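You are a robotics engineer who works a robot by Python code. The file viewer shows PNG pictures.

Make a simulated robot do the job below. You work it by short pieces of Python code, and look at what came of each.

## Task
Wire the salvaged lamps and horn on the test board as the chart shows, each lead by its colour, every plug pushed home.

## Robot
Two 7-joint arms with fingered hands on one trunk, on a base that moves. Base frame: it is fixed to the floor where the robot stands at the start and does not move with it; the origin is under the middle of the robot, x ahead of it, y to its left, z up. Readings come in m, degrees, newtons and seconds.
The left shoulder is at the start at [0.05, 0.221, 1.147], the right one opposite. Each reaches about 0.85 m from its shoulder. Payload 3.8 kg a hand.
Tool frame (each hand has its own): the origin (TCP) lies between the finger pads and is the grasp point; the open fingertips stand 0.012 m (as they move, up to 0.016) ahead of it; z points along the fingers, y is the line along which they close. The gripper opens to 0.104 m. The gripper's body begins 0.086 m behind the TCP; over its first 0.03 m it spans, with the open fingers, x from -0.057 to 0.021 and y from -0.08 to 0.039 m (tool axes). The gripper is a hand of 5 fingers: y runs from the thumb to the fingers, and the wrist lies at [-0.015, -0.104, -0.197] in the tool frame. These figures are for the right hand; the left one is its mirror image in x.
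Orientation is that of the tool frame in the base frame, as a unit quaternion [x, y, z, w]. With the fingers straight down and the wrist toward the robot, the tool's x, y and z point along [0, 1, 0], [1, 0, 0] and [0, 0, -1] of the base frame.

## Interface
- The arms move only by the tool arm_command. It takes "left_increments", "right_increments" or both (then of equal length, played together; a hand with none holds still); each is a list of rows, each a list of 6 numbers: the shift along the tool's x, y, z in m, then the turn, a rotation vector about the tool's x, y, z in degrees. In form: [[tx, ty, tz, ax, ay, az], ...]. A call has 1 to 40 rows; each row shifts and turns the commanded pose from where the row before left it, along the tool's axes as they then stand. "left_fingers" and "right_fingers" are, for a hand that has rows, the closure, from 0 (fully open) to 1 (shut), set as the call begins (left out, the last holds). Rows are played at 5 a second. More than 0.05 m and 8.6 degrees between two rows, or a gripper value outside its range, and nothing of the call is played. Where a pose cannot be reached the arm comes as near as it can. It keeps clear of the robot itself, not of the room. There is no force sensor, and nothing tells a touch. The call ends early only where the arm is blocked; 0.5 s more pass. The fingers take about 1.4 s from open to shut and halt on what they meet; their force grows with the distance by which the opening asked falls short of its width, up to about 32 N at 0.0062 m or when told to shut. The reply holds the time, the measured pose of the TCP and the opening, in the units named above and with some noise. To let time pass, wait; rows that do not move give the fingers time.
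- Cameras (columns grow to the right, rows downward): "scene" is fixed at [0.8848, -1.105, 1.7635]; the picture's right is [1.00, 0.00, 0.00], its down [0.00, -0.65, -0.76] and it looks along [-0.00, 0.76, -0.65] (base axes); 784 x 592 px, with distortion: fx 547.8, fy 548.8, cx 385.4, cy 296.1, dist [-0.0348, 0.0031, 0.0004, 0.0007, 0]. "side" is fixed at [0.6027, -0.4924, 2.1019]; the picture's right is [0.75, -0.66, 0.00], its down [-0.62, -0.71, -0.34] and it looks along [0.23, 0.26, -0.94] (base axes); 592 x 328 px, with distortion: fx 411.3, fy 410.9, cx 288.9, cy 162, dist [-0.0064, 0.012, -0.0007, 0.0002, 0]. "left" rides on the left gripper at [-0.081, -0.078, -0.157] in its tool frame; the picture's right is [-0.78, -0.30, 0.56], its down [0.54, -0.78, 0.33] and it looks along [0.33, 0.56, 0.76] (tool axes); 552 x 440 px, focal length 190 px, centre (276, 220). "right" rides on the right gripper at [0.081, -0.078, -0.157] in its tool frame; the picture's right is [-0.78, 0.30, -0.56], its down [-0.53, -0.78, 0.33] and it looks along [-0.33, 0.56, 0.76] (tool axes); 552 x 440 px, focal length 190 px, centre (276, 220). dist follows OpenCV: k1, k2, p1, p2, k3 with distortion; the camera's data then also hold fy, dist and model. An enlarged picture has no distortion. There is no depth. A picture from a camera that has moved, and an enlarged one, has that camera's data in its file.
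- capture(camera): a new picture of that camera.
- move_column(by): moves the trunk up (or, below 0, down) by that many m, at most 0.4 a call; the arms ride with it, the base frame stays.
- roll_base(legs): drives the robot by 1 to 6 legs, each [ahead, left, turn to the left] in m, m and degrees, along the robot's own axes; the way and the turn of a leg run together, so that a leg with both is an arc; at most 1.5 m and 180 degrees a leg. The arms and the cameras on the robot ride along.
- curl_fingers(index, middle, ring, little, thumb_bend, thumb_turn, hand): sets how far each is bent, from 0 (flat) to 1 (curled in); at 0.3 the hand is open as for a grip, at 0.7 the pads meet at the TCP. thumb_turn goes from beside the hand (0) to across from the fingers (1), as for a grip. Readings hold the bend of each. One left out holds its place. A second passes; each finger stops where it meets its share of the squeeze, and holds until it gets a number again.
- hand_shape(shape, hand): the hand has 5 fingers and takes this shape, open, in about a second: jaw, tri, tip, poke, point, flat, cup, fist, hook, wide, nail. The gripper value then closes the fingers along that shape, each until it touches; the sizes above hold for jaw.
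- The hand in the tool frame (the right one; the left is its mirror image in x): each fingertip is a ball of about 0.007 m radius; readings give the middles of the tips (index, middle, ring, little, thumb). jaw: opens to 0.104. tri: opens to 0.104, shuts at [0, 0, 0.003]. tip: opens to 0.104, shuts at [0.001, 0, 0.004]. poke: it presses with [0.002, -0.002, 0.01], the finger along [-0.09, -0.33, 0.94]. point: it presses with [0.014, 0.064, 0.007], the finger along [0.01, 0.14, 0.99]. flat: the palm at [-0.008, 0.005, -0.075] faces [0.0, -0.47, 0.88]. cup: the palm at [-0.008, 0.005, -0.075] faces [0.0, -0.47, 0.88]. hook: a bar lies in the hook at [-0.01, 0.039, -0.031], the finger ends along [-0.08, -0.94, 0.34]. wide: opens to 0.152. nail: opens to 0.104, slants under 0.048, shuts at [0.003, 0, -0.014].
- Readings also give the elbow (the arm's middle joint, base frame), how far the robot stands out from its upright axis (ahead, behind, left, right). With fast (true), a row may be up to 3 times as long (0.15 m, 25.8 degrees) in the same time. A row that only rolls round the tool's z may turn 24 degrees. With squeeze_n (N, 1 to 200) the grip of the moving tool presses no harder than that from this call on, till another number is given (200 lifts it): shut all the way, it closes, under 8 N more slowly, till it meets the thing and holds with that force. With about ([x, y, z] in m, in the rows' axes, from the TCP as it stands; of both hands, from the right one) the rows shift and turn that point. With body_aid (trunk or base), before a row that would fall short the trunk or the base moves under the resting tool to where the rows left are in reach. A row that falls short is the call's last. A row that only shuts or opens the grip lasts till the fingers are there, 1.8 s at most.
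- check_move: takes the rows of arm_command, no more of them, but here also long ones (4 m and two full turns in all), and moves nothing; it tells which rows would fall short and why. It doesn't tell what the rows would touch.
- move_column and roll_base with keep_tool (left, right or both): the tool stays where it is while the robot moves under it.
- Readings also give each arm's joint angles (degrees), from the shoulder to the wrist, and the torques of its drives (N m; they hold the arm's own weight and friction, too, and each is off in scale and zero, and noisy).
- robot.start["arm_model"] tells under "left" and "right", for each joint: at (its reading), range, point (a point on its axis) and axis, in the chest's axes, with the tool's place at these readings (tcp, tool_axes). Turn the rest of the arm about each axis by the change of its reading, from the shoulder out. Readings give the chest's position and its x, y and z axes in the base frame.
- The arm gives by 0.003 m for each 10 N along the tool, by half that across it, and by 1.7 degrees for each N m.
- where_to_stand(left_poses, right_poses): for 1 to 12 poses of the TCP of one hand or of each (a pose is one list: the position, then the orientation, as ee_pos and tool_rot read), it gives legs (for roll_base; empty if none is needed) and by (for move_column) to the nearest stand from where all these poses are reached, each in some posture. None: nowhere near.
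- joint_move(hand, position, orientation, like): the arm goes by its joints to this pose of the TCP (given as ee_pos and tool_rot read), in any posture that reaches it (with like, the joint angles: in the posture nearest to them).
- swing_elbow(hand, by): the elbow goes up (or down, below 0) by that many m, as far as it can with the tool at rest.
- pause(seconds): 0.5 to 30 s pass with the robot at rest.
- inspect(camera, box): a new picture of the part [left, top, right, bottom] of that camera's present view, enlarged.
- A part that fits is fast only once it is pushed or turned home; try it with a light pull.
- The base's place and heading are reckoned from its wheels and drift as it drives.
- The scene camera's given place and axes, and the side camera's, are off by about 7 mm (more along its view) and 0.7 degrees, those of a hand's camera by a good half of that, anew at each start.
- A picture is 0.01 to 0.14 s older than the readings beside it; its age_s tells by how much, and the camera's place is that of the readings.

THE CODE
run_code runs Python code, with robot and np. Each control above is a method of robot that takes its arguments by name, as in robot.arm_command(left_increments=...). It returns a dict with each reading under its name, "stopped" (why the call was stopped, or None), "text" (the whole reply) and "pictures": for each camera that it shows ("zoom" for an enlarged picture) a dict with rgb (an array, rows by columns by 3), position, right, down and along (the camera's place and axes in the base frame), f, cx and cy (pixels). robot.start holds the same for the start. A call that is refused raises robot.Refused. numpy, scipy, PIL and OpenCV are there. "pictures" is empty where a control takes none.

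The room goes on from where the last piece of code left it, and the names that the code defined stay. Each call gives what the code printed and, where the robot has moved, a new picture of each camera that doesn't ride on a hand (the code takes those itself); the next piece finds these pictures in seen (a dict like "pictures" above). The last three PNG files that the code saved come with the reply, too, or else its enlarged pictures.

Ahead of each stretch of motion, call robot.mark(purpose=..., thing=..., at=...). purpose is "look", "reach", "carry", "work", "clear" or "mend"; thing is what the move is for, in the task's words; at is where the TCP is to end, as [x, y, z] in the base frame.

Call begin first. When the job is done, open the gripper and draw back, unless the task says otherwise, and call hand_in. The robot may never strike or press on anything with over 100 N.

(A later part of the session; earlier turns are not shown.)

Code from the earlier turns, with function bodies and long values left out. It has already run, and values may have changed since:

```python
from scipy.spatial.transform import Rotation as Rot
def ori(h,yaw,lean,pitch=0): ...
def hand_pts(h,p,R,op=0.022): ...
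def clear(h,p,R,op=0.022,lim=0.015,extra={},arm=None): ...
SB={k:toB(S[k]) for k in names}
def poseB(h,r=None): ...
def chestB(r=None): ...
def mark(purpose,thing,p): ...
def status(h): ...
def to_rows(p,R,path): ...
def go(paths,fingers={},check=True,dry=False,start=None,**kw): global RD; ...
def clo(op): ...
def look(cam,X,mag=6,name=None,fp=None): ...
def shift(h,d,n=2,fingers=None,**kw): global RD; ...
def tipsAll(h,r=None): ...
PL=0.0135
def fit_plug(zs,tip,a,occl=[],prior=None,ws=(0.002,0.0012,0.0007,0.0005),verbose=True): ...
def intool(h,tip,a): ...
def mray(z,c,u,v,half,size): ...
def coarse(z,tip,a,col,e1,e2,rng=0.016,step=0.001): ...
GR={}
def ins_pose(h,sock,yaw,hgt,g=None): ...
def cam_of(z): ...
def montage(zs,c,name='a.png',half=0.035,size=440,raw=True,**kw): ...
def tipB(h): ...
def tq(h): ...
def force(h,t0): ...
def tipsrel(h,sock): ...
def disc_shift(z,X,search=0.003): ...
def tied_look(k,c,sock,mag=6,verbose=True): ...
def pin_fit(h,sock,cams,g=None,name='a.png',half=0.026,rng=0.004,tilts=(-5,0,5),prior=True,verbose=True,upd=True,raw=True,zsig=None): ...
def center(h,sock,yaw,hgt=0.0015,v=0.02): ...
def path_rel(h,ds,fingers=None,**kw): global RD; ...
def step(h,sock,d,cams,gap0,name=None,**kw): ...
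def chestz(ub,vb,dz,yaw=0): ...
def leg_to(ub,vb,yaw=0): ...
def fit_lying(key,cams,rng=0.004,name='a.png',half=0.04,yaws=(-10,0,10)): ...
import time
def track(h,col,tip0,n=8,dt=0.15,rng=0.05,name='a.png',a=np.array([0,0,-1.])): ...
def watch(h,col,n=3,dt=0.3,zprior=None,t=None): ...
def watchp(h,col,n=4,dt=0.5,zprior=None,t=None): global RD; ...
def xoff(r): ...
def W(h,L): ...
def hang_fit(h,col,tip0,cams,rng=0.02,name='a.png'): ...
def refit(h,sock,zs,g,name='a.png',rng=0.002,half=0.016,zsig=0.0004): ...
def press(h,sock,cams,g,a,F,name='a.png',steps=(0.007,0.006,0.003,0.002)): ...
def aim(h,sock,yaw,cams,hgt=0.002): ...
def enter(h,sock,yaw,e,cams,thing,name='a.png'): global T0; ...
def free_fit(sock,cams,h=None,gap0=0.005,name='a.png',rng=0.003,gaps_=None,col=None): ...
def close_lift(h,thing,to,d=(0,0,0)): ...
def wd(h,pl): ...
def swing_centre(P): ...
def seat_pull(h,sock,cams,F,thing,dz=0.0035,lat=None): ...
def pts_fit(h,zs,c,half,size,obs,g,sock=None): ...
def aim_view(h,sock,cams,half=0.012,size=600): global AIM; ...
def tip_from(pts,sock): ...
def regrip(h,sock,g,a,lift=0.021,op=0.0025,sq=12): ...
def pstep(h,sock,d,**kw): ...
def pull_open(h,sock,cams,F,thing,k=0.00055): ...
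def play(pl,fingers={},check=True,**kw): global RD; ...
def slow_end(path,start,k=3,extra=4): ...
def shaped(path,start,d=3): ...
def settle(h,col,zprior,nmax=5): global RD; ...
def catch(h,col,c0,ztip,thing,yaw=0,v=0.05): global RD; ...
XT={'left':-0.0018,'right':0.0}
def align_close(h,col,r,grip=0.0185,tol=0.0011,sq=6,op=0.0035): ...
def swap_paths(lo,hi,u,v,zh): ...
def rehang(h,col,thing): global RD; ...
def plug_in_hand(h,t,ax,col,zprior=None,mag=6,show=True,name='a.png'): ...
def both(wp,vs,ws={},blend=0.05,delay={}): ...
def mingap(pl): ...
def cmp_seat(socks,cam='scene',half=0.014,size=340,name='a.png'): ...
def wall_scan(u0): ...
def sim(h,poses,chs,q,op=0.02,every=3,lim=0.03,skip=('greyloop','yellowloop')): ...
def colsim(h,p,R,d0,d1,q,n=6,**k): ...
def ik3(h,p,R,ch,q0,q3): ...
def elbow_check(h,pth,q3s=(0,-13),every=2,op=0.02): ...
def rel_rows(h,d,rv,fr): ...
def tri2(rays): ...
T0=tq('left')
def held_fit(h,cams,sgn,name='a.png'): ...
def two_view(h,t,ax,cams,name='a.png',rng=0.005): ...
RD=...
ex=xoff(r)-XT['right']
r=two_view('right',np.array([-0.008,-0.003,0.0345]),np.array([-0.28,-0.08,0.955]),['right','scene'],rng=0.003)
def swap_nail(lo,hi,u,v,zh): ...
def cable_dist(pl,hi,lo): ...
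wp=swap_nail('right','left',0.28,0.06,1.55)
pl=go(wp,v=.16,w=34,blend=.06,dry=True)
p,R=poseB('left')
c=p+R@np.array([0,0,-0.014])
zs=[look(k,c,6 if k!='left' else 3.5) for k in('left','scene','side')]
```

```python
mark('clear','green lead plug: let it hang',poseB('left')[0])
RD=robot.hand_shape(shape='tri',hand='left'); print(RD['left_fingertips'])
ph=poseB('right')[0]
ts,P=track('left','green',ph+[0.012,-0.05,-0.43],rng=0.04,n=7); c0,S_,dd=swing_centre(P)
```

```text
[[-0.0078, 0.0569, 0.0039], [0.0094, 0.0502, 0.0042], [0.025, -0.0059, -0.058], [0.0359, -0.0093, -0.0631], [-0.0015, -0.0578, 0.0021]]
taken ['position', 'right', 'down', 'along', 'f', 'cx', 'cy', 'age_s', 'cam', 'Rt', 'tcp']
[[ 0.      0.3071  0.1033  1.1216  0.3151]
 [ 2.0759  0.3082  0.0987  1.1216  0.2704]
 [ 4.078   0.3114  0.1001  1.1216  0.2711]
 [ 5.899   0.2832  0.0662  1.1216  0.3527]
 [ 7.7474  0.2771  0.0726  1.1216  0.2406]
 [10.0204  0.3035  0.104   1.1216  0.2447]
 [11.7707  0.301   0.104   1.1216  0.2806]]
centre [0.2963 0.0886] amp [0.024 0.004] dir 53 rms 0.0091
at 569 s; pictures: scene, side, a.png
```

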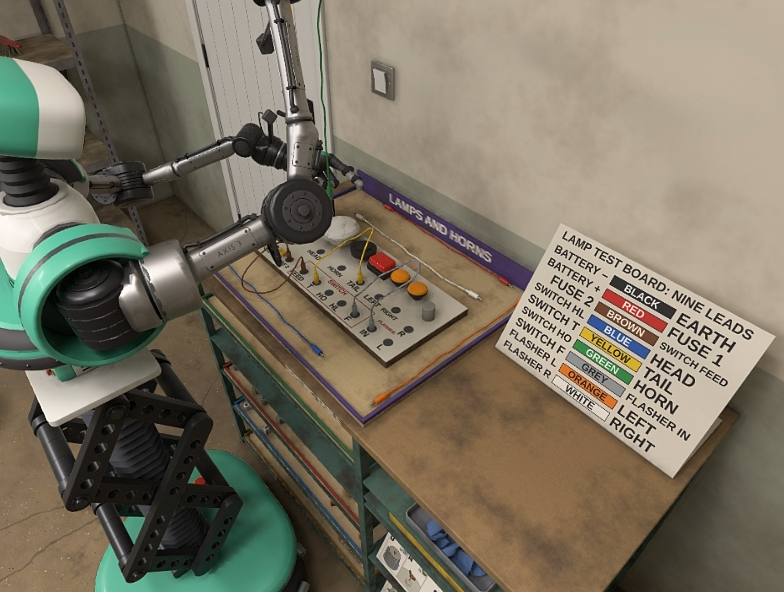

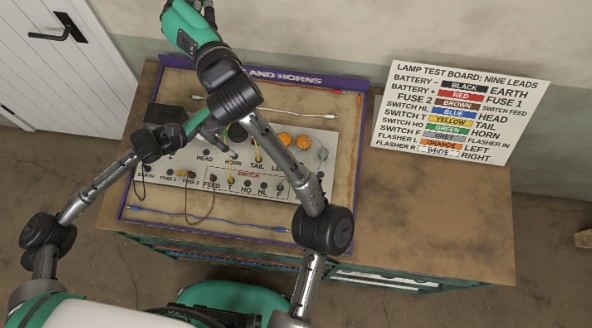

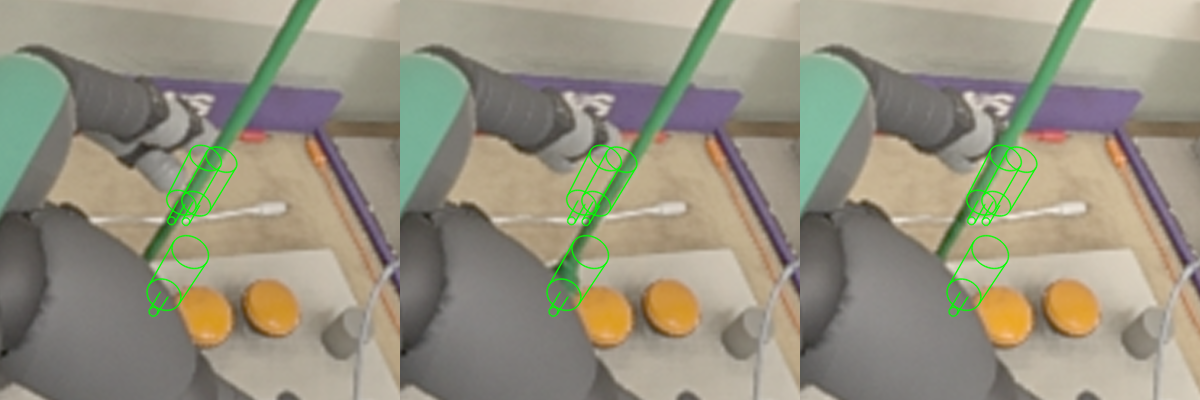

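```python
ch=np.array([0.265,0.05,1.15]); zA=[look(k,ch,6) for k in('scene','side')]; time.sleep(0.55); zB=[look(k,ch,6) for k in('scene','side')]
montage(zA,ch,half=0.07,size=500,raw=False); montage(zB,ch,name='b.png',half=0.07,size=500,raw=False)
```

```text
at 573 s; pictures: a.png, b.png
```

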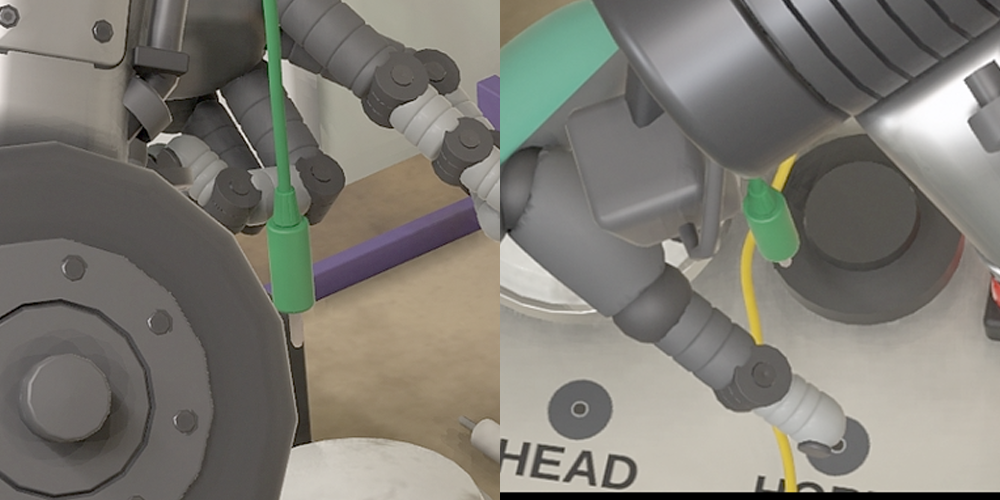

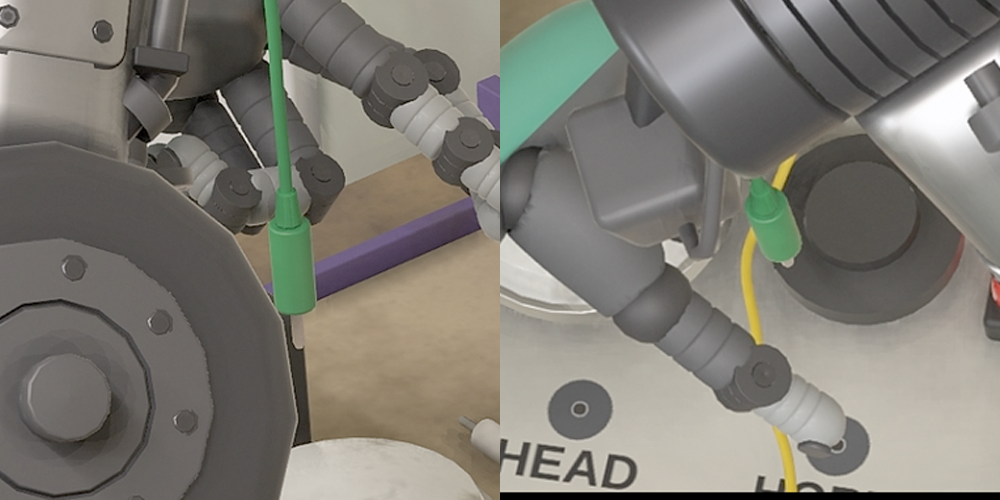

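```python
X,e=tri2([mray(zB[0],ch,299,342,0.07,500),mray(zB[1],ch,287,261,0.07,500)]); t1,a1=fit_plug(zB,X-[0,0,0.0015],np.array([0,0,-1.]),ws=(0.002,0.001,0.0007,0.0005)); print(t1.round(4),a1.round(3),'below holder',(t1-poseB('right')[0]).round(4))
def regrab(h,tip,a,thing,lean=-14,grip=0.0185,n=None):
    s=1 if h=='right' else -1; Rr=ori(h,0,lean); c=tip-a*(PL+grip)
    pg=c-Rr@np.array([XT[h],0.0005,0.0035]); p,R=poseB(h); mark('reach',thing,pg)
    return [((p+pg)/2+[s*0.003,0,0],ori(h,0,(-58+lean)/2)),(pg,Rr)]
wpg=regrab('left',t1,a1,'green lead hanging plug'); print(wpg[-1][0].round(4))
print(go({'left':wpg},fingers={'left':clo(0.026)},v=0.03,w=25,squeeze_n=6)); status('left'); RD=robot.pause(seconds=1.5)
r=settle('left','green',t1[2])
```

```text
fit n [45, 35] inl 1.00
[0.2691 0.061  1.1161] [ 0.013 -0.008 -1.   ] below holder [-0.0009 -0.0515 -0.4355]
[0.2661 0.0608 1.151 ]
True
left p [0.2662 0.0597 1.151 ] q [75.0, 25.2, -60.3, 96.6, 48.4, -84.7, 64.9] elb [-0.058 -0.201  1.214] op 0.0251 tips [-0.0087, 0.0203, 0.0048] [0.0005, -0.0209, 0.0027] stop None
fit n [42] inl 1.00
coarse 1.00 left tip [ 5.1  2.8 34.4] axis [ 0.216 -0.012  0.976] tilt 12.5 at tips xy [-1.7  3.2] grip from front 18.1 | board tip [0.2696 0.0628 1.1165] axis [ 0.026 -0.007 -1.   ]
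fit n [42] inl 1.00
coarse 0.99 left tip [ 4.2  2.9 34.9] axis [ 0.215 -0.014  0.976] tilt 12.4 at tips xy [-2.8  3.4] grip from front 18.7 | board tip [0.2707 0.0629 1.1162] axis [ 0.029 -0.009 -1.   ]
fit n [43] inl 0.98
coarse 1.00 left tip [ 3.2  2.6 35.1] axis [ 0.215 -0.013  0.977] tilt 12.4 at tips xy [-3.8  3. ] grip from front 18.8 | board tip [0.2717 0.0625 1.1163] axis [ 0.029 -0.008 -1.   ]
fit n [43] inl 1.00
coarse 1.00 left tip [ 3.1  3.1 35.7] axis [ 0.216 -0.01   0.976] tilt 12.5 at tips xy [-4.1  3.4] grip from front 19.5 | board tip [0.272  0.0631 1.1157] axis [ 0.028 -0.005 -1.   ]
at 581 s; pictures: scene, side, a.png
```

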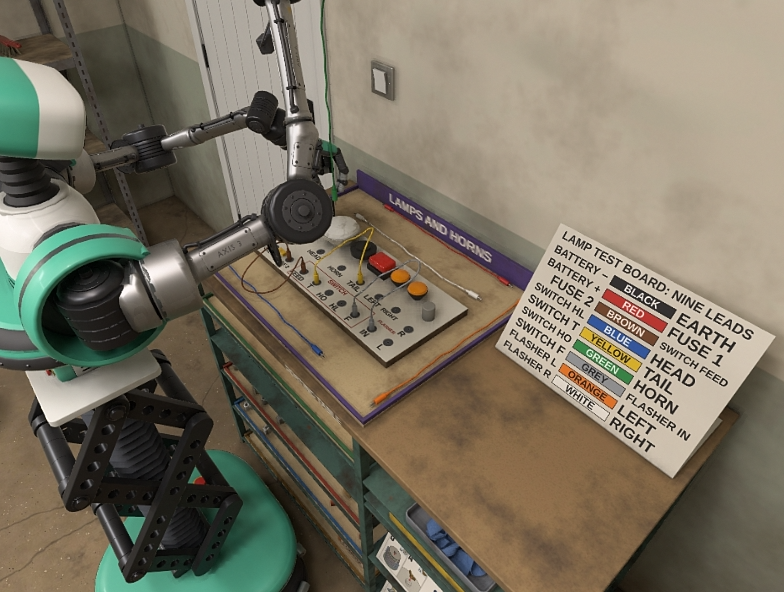

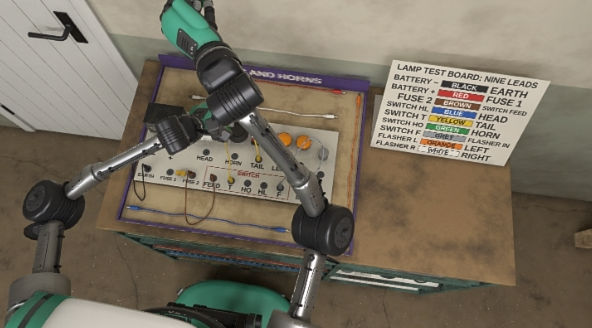

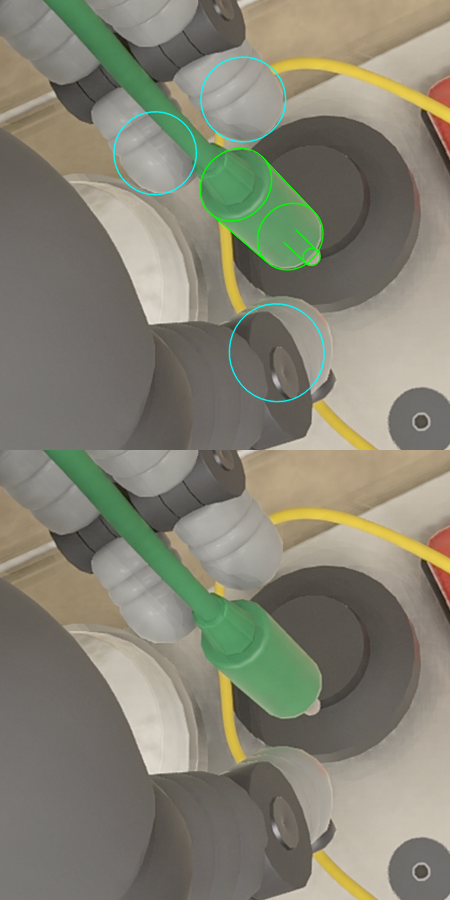

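```python
def sway(h,r,col,n=7,dt=0.2):
    p,R=poseB(h); zz=[]
    for i in range(n): zz.append(look(h,p,6)); time.sleep(dt)
    T=tipsAll(h); out=[]
    for z in zz:
        tip,sc=coarse(z,r[0],r[1],col,np.array([1.,0,0]),np.array([0,1.,0]),rng=0.009,step=0.001)
        tip,a=fit_plug([z],tip,r[1],occl=[np.r_[T[4],.008]],prior=lambda t,a:np.r_[(t[2]-r[0][2])/0.0002,(a-r[1])[:2]/0.01],ws=(0.001,0.0007,0.0005),verbose=False)
        t=R.T@(tip-p); ax=R.T@a; out.append(np.r_[tip,a,(t-ax*(t[2]-0.0035)/ax[2])[:2]])
    out=np.array(out); print('x',(out[:,6]*1e3).round(1),'y',(out[:,7]*1e3).round(1))
    mid=(out.max(0)+out.min(0))/2; a=mid[3:6]/np.linalg.norm(mid[3:6]); return (mid[:3],a)+intool(h,mid[:3],a)
r=sway('left',r,'green')
```

```text
x [-4.6 -4.6 -4.5 -4.5 -4.5 -4.5 -4.5] y [3.6 3.7 4.  4.  4.1 4.  4. ]
left tip [ 2.6  3.6 35.9] axis [ 0.215 -0.008  0.976] tilt 12.5 at tips xy [-4.6  3.8] grip from front 19.7 | board tip [0.2725 0.0635 1.1156] axis [ 0.029 -0.003 -1.   ]
at 584 s; pictures: 1866_zoom.png, 1868_zoom.png, 1870_zoom.png
```

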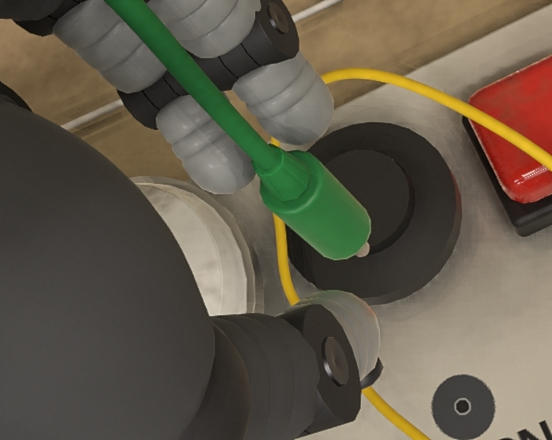

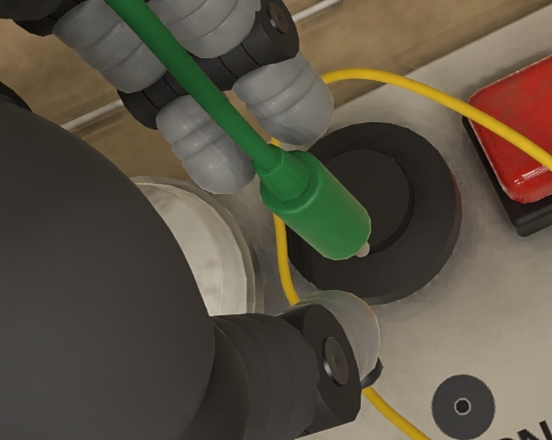

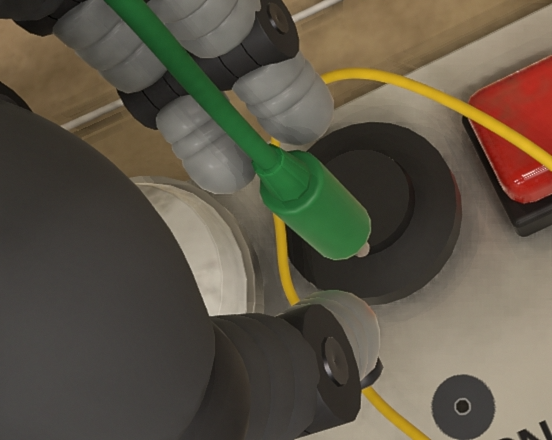

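```python
rows=rel_rows('left',[0.0029,0.0012,-0.0008],Rot.from_matrix(poseB('left')[1].T@ori('left',0,-15.8)).as_rotvec(degrees=True),[0.5,0.5])
RD=robot.arm_command(left_increments=rows)
r=plug_in_hand('left',np.array([0.006,0.002,0.035]),r[3],'green',zprior=r[0][2],name='b.png'); ex=xoff(r)-XT['left']
if abs(ex)<0.0016: print(align_close('left','green',r,tol=0.0017,grip=(r[2][2]-0.0035)/r[3][2]-PL))
```

```text
fit n [40] inl 0.98
coarse 1.00 left tip [ 5.5  3.  35.9] axis [ 0.242 -0.004  0.97 ] tilt 14.0 at tips xy [-2.5  3.1] grip from front 19.9 | board tip [0.2714 0.0642 1.1143] axis [ 0.029 -0.001 -1.   ]
0.0047 [[-0.0076, 0.0113, 0.0044], [0.008, 0.0062, 0.0043], [0.0248, -0.0067, -0.0607], [0.0362, -0.0082, -0.0676], [-0.0004, -0.011, 0.0026]]
True
at 588 s; pictures: scene, side, b.png, a.png
```

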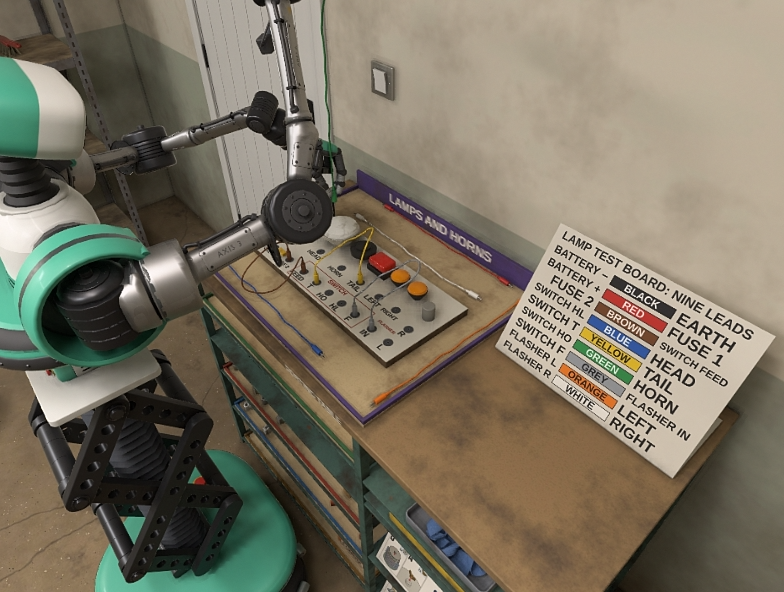

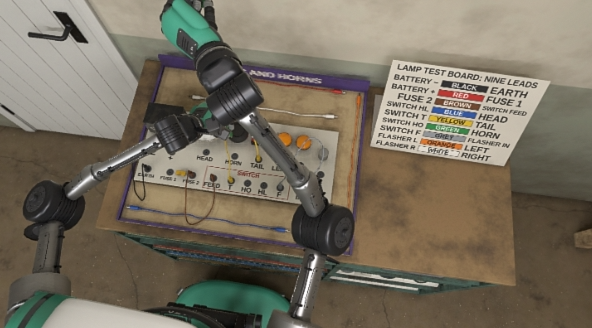

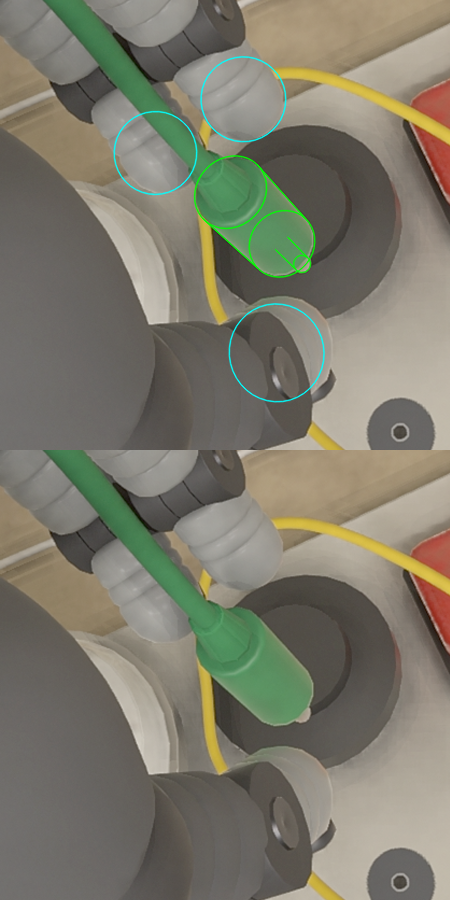

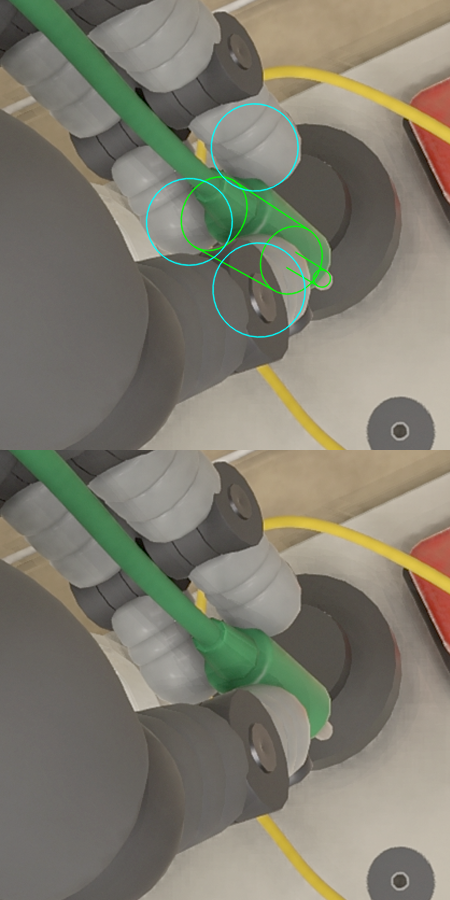

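```python
r=two_view('left',np.array([0.003,0.001,0.036]),np.array([0.2,-0.0,0.98]),['left','scene'],rng=0.003); GR['left']=(r[2],r[3])
CAMS={k:cam_of(look(k,SB['T'],1))['position'] for k in('scene','side')}
def seg_d(a,b,c,d):
    s=np.linspace(0,1,30)[:,None]; X=a+(b-a)*s; e=d-c; t=np.clip((X-c)@e/(e@e),0,1); return np.linalg.norm(X-(c+t[:,None]*e),axis=1).min()
def los(h,p,R,X,q3=-12,cam='scene',q0=None,op=0.012,hand=True):
    q,e,P=ik3(h,p,R,chestB(),q0 if q0 is not None else [45,25,q3,100,40,-85,25],q3); o=CAMS[cam] if isinstance(cam,str) else cam
    d=[seg_d(P[3],P[5],X,o)-0.028,seg_d(P[3],P[3]+1e-6,X,o)-0.058,seg_d(P[5],P[5]+1e-6,X,o)-0.055,seg_d(P[1],P[3],X,o)-0.045]
    if hand:
        H=np.vstack(list(hand_pts(h,p,R,op).values())); e_=o-X; t=np.clip((H[:,:3]-X)@e_/(e_@e_),0,1); d.append((np.linalg.norm(H[:,:3]-X-t[:,None]*e_,axis=1)-H[:,3]).min())
    return round(min(d)*1e3),int(np.argmin(d))
XH=SB['HORN']+[0,0,0.008]; pI=ins_pose('left','HORN',10,0.0)[0]
for pos in ((0.45,0.05,1.12),(0.47,0.06,1.11),(0.47,0.10,1.11),(0.46,0.13,1.11),(0.44,0.0,1.14),(0.41,0.0,1.17),(0.40,0.04,1.18)):
    for o in ((0,-25,0),(25,-20,0),(-15,-20,0)):
        print(pos,o,'dist %.3f'%np.linalg.norm(np.array(pos)-pI),[los('right',np.array(pos),ori('right',*o),XH,q3) for q3 in(-8,-25)])
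```

```text
fit n [20, 32] inl 0.91
left tip [ 4.  -0.3 39.8] axis [ 0.157 -0.076  0.985] tilt 10.0 at tips xy [-1.7  2.5] grip from front 23.3 | board tip [0.2738 0.0607 1.1107] axis [ 0.113 -0.077 -0.991]
(0.45, 0.05, 1.12) (0, -25, 0) dist 0.259 [(-24, 0), (-18, 0)]
(0.45, 0.05, 1.12) (25, -20, 0) dist 0.259 [(-7, 0), (3, 0)]
(0.45, 0.05, 1.12) (-15, -20, 0) dist 0.259 [(9, 0), (-6, 0)]
(0.47, 0.06, 1.11) (0, -25, 0) dist 0.268 [(-8, 0), (-3, 0)]
(0.47, 0.06, 1.11) (25, -20, 0) dist 0.268 [(9, 0), (16, 0)]
(0.47, 0.06, 1.11) (-15, -20, 0) dist 0.268 [(-10, 0), (-22, 0)]
(0.47, 0.1, 1.11) (0, -25, 0) dist 0.269 [(-1, 0), (8, 0)]
(0.47, 0.1, 1.11) (25, -20, 0) dist 0.269 [(7, 0), (17, 0)]
(0.47, 0.1, 1.11) (-15, -20, 0) dist 0.269 [(-21, 0), (-19, 0)]
(0.46, 0.13, 1.11) (0, -25, 0) dist 0.265 [(-6, 0), (6, 0)]
(0.46, 0.13, 1.11) (25, -20, 0) dist 0.265 [(-5, 0), (7, 0)]
(0.46, 0.13, 1.11) (-15, -20, 0) dist 0.265 [(-19, 0), (-18, 0)]
(0.44, 0.0, 1.14) (0, -25, 0) dist 0.275 [(-1, 0), (-7, 0)]
(0.44, 0.0, 1.14) (25, -20, 0) dist 0.275 [(-26, 0), (-20, 0)]
(0.44, 0.0, 1.14) (-15, -20, 0) dist 0.275 [(39, 0), (22, 0)]
(0.41, 0.0, 1.17) (0, -25, 0) dist 0.278 [(22, 0), (7, 0)]
(0.41, 0.0, 1.17) (25, -20, 0) dist 0.278 [(-5, 0), (-18, 0)]
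(0.41, 0.0, 1.17) (-15, -20, 0) dist 0.278 [(64, 0), (33, 0)]
(0.4, 0.04, 1.18) (0, -25, 0) dist 0.272 [(17, 0), (-4, 0)]
(0.4, 0.04, 1.18) (25, -20, 0) dist 0.272 [(-4, 0), (-22, 0)]
(0.4, 0.04, 1.18) (-15, -20, 0) dist 0.272 [(57, 0), (22, 0)]
at 588 s; pictures: a.png
```

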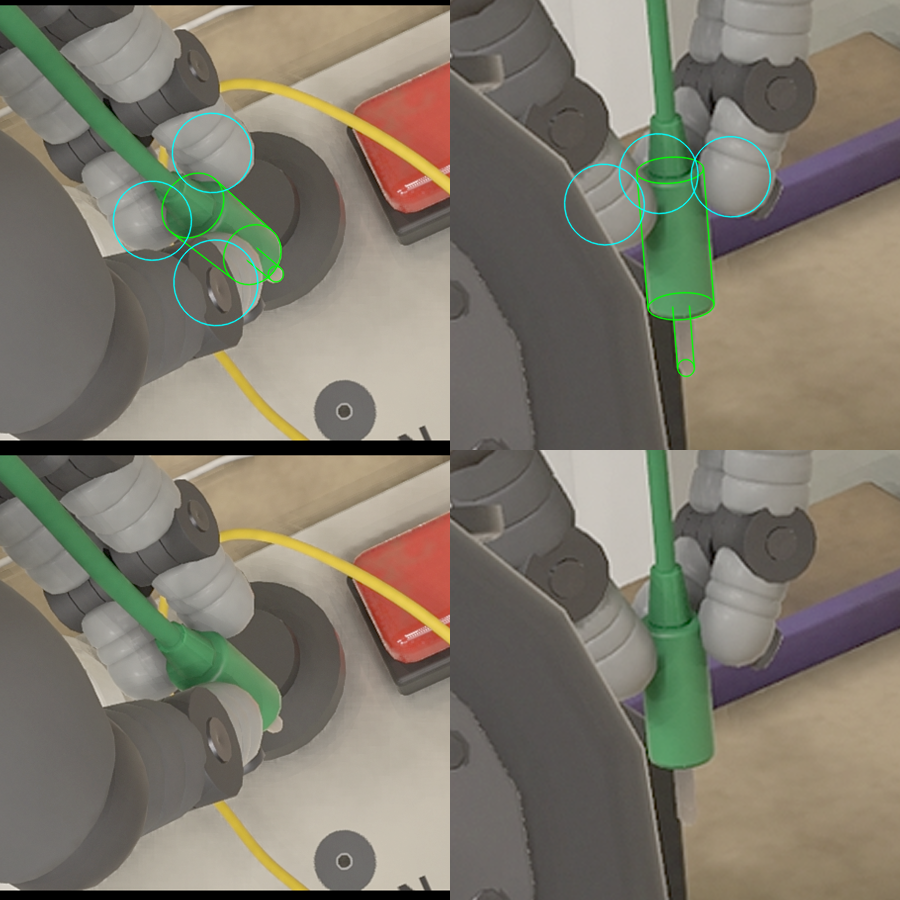

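```python
def tails(pl):
    out=[]
    for (a,Ra),(b,Rb) in zip(pl['left'],pl['right']):
        ta=a+Ra@(GR['left'][0]-GR['left'][1]*0.0495); tb=b+Rb@(GR['right'][0]-GR['right'][1]*0.0495); out.append(round(float(np.linalg.norm(ta-tb)),3))
    print('tail to tail',out)
tgt=ins_pose('left','HORN',10,0.012)
wp={'left':[(tgt[0]+[0.012,-0.004,0.10],ori('left',6,-4)),(tgt[0]+[0.003,0,0.04],tgt[1]),tgt],
    'right':W('right',[((0.39,0.11,1.40),(58,38,10)),((0.465,0.09,1.245),(36,2,0)),((0.478,0.08,1.118),(25,-20,0))])}
pl=both(wp,{'left':0.06,'right':0.14},ws={'left':20,'right':34},delay={'left':6},blend=0.05); print(len(pl['left'])); m=mingap(pl); tails(pl)
print([clear('left',*x,0.012,lim=0.014) for x in pl['left'][-8::2]],clear('left',*ins_pose('left','HORN',10,-PL),0.012,lim=0.02))
print([los('right',*pl['right'][-1],XH,q3) for q3 in(-8,-25,-40)])
print(robot.check_move(**{h+'_increments':to_rows(*poseB(h),pl[h]) for h in pl})['text'][:60])
```

```text
24
min gap 0.116 dist [0.4, 0.37, 0.33, 0.3, 0.28, 0.27, 0.27, 0.26, 0.25, 0.25, 0.26, 0.27]
tail to tail [0.389, 0.378, 0.361, 0.341, 0.323, 0.306, 0.292, 0.284, 0.277, 0.272, 0.268, 0.266, 0.264, 0.263, 0.258, 0.253, 0.248, 0.247, 0.249, 0.254, 0.262, 0.268, 0.272, 0.273]
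[[], [], [], []] [(14, 'ring', 'head'), (15, 'idx', 'horn'), (15, 'thtip', 'board'), (16, 'mid', 'horn'), (17, 'idxtip', 'board'), (17, 'lit', 'head'), (18, 'idxtip', 'horn'), (18, 'mid', 'head')]
[(10, 0), (19, 0), (19, 0)]
every row is in reach
left fingertips at the last pose, as n
at 588 s; pictures: scene, side
```

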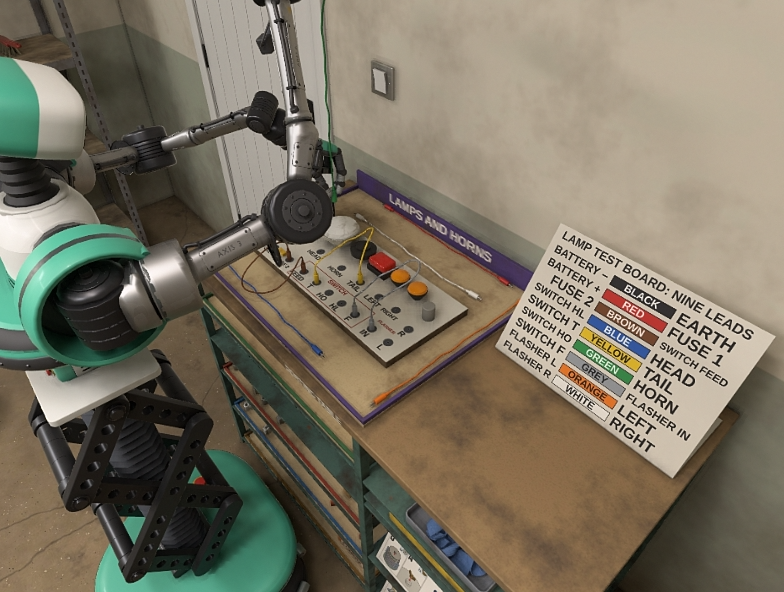

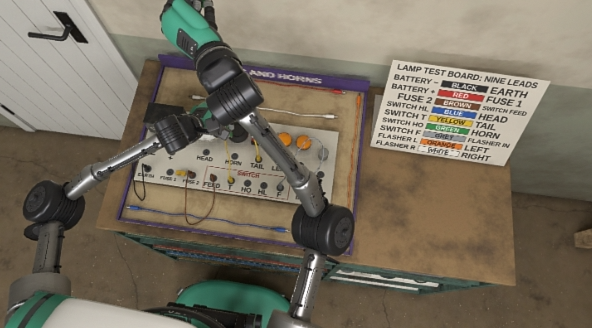

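```python
mark('carry','green lead plug to HORN',tgt[0]); print(play(pl)); status('left'); status('right'); print(RD['left_fingertips'],RD['right_fingertips'])
cams=['left','right','scene']
tip,a,zs=pin_fit('left','HORN',cams,rng=0.005,tilts=(-12,-8,-4,0,4,8,12))
```

```text
True
left p [0.2544 0.0781 0.966 ] q [62.4, 23.8, -74.7, 90.3, 25.0, -73.3, 80.7] elb [-0.048 -0.222  1.149] op 0.0042 tips [-0.0087, 0.0117, 0.0049] [0.0001, -0.0106, 0.0022] stop None
right p [0.4785 0.0771 1.117 ] q [49.7, 32.1, -15.3, 83.7, 64.7, -89.4, 0.1] elb [ 0.634 -0.264  1.136] op 0.0028 tips [0.0099, 0.0078, 0.0056] [-0.0009, -0.0124, 0.0031] stop None
[[-0.0087, 0.0117, 0.0049], [0.0094, 0.0059, 0.0033], [0.0254, -0.0065, -0.0625], [0.0366, -0.0059, -0.0703], [0.0001, -0.0106, 0.0022]] [[0.0099, 0.0078, 0.0056], [-0.0093, 0.0056, 0.0039], [-0.0244, -0.0062, -0.0576], [-0.036, -0.0078, -0.0634], [-0.0009, -0.0124, 0.0031]]
left [-1.   0.4] 44; right [-1.4  1.1] 81; fit n [7, 26, 28] inl 0.99
left tip [ 3.9  0.1 38.2] axis [ 0.152 -0.06   0.987] tilt 9.4 at tips xy [-1.4  2.2] grip from front 21.7 | board tip [0.2561 0.0816 0.9277] axis [ 0.005  0.02  -1.   ]
  pin - socket (mm) [ 2.03  1.82 13.09] lean (u,v) [-0.3 -1.1]
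at 593 s; pictures: scene, side, a.png
```

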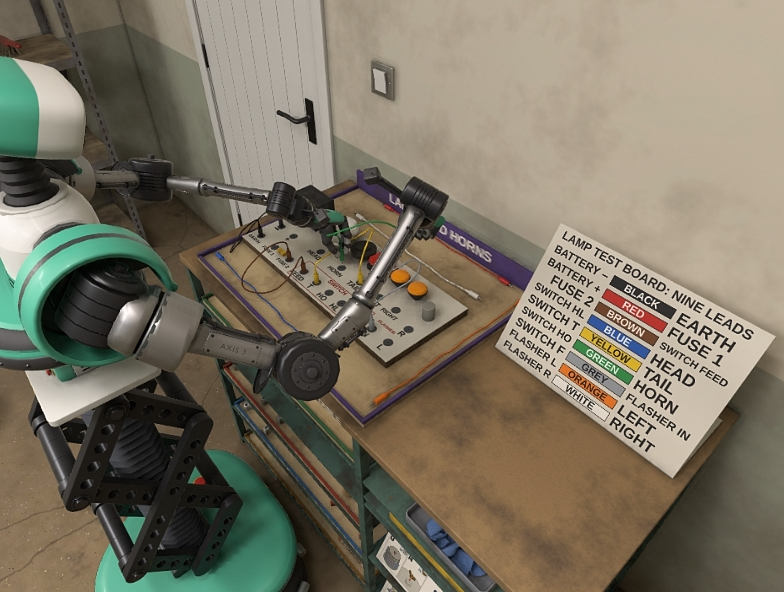

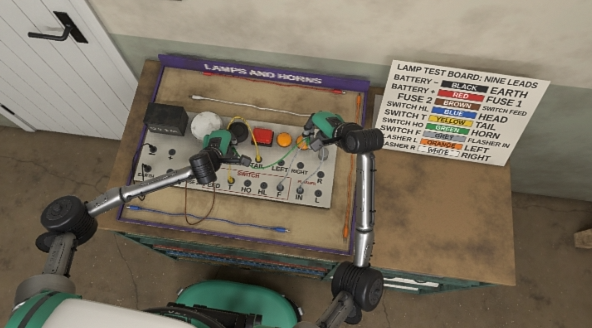

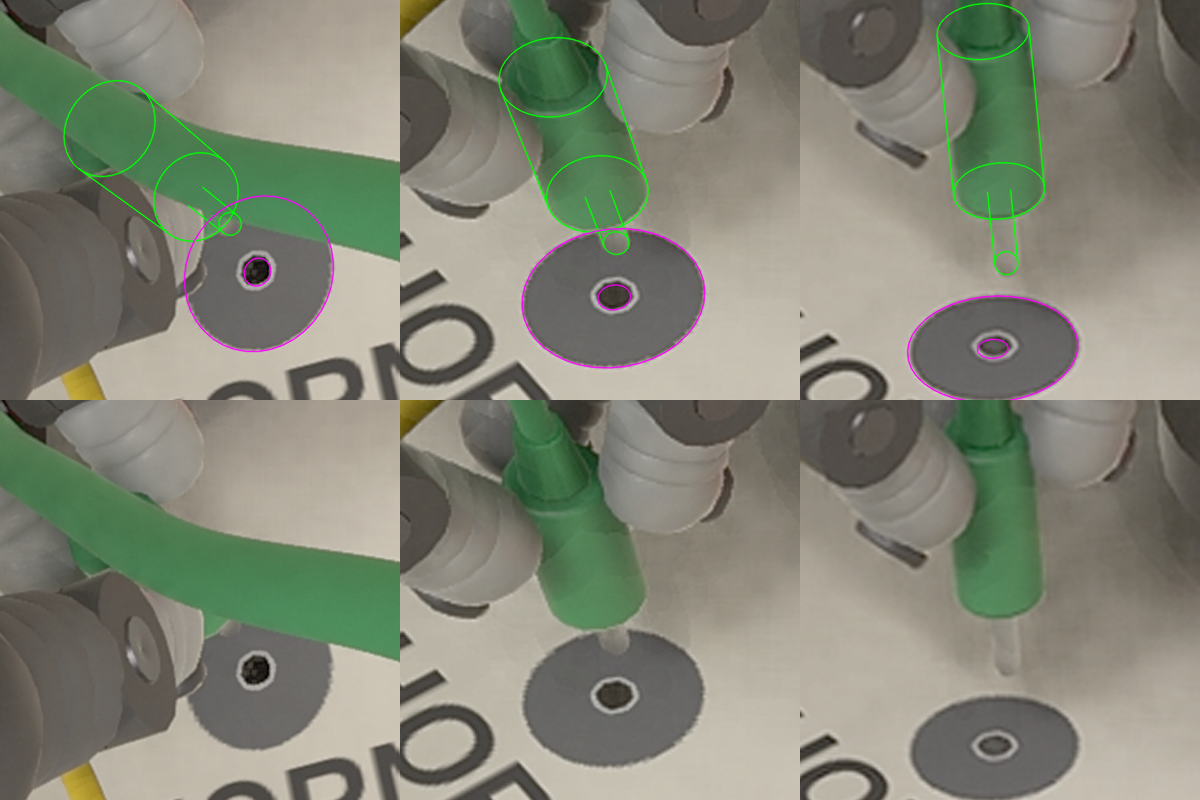

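```python
def near(h,sock,cams,hgt=0.003):
    tip,a=tipB(h); e=tip-SB[sock]; g1=GR[h]
    rv=np.cross(a,[0,0,-1.]); ang=np.degrees(np.linalg.norm(rv)); p,R=poseB(h)
    if ang>1.6:
        p2,R2=Rot.from_rotvec(rv).as_matrix()@(p-tip)+SB[sock]+[0,0,hgt],Rot.from_rotvec(rv).as_matrix()@R; rvt=Rot.from_matrix(R.T@R2).as_rotvec(degrees=True)
    else: p2=p-e+[0,0,hgt]; rvt=np.zeros(3)
    n=max(3,int(ang/3)+1); fr=np.linspace(1.3,0.7,n); fr/=fr.sum()
    globals()['RD']=robot.arm_command(**{h+'_increments':rel_rows(h,p2-p,rvt,fr)})
    tip,a=tipB(h); cz=(tip-a*0.014)*0.7+SB[sock]*0.3
    zs=[tied_look(k,cz,sock,6 if k!=h else 5,True) for k in cams]
    tip,a=refit(h,sock,zs,g1,zsig=0.0006); return tip-SB[sock]
cams=['right','scene']
e=near('left','HORN',cams)
```

```text
right [-1.4  1.1] 72; fit n [15, 19] inl 0.91
  pin - socket (mm) [ 0.54 -0.15  2.23] lean (u,v) [-0.5 -1.1] in tool [ 3.1  0.1 40.1]
at 594 s; pictures: scene, side, a.png
```

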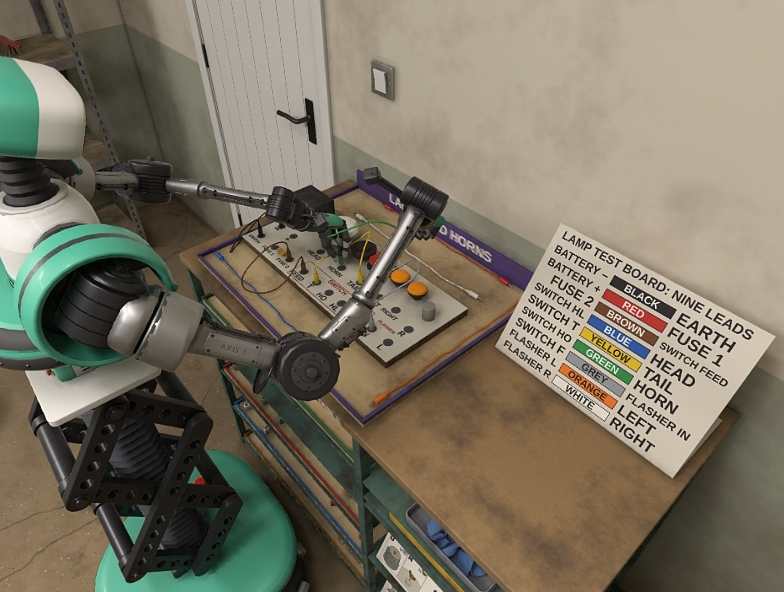

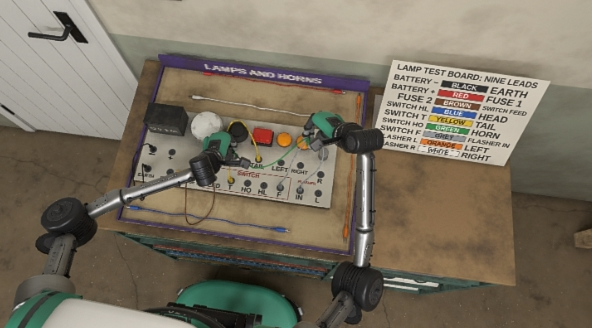

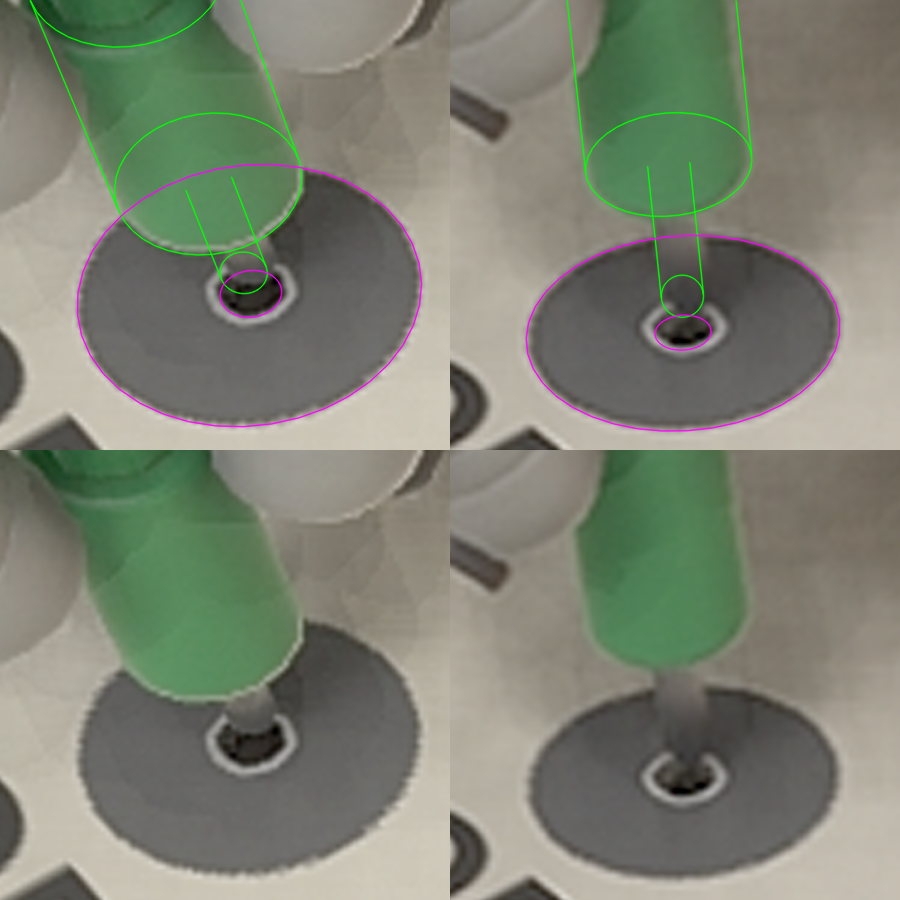

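```python
e=np.array([0.0005,0.0002,0.0022]); cams=['left','right','scene']
g,a,F=enter('left','HORN',10,e,cams,'green lead plug into HORN'); print(RD['left_fingertips'])
```

```text
F [-2.8 -4.6  7.4] [[3.6, 6.9, 34.4], [-12.9, -0.8, 31.3], [-0.8, -14.8, 31.9]]
left shift [ 1.1 -0.6] 36; right shift [-1.5  1.1] 70; fit n [7, 18, 22] inl 0.96
HORN gap 9.8 mm (search 9.5) lean (u,v) deg [-1.8 -4.8]
[[-0.0088, 0.0098, 0.0042], [0.009, 0.0049, 0.004], [0.0258, -0.0072, -0.0572], [0.0364, -0.0079, -0.0634], [-0.0007, -0.0109, 0.0038]]
at 595 s; pictures: scene, side, a.png
```

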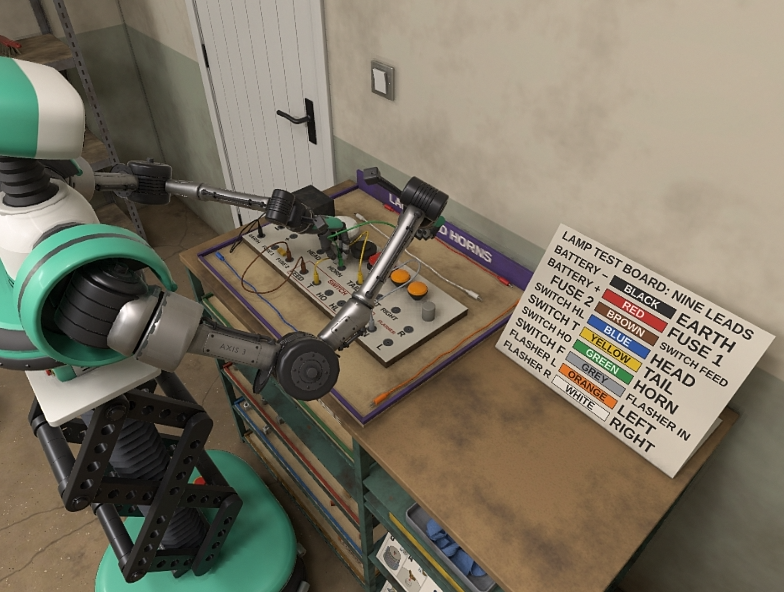

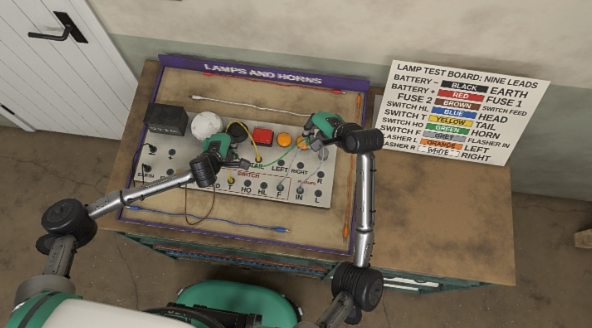

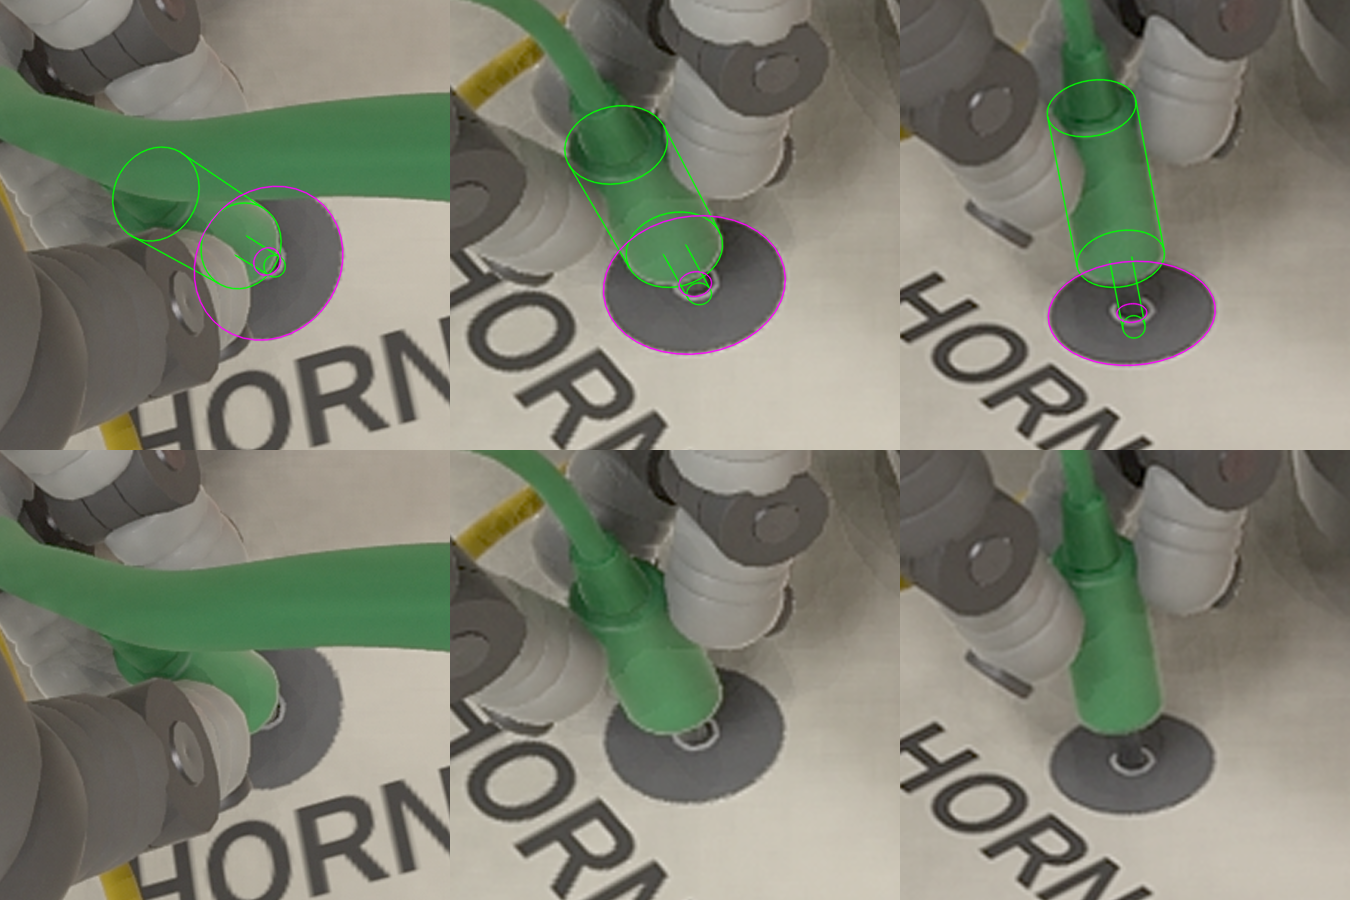

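```python
print(tq('left')-T0, poseB('left')[0], RD['left_joint angles'])
c=SB['HORN']+[-0.01,0.02,0.045]; zs=[look(k,c,6 if k in('scene','side') else 2.5) for k in('scene','right','side')]
montage(zs[:2],c,half=0.075,size=700,raw=False); montage([zs[2],look('left',c,1.8)],c,name='b.png',half=0.085,size=700,raw=False)
```

```text
[-2.81 -0.44 -1.23 -1.65  0.14 -0.11  0.04] [0.2502 0.0752 0.951 ] [60.6, 24.1, -75.3, 89.9, 23.3, -71.6, 81.4]
at 595 s; pictures: a.png, b.png
```

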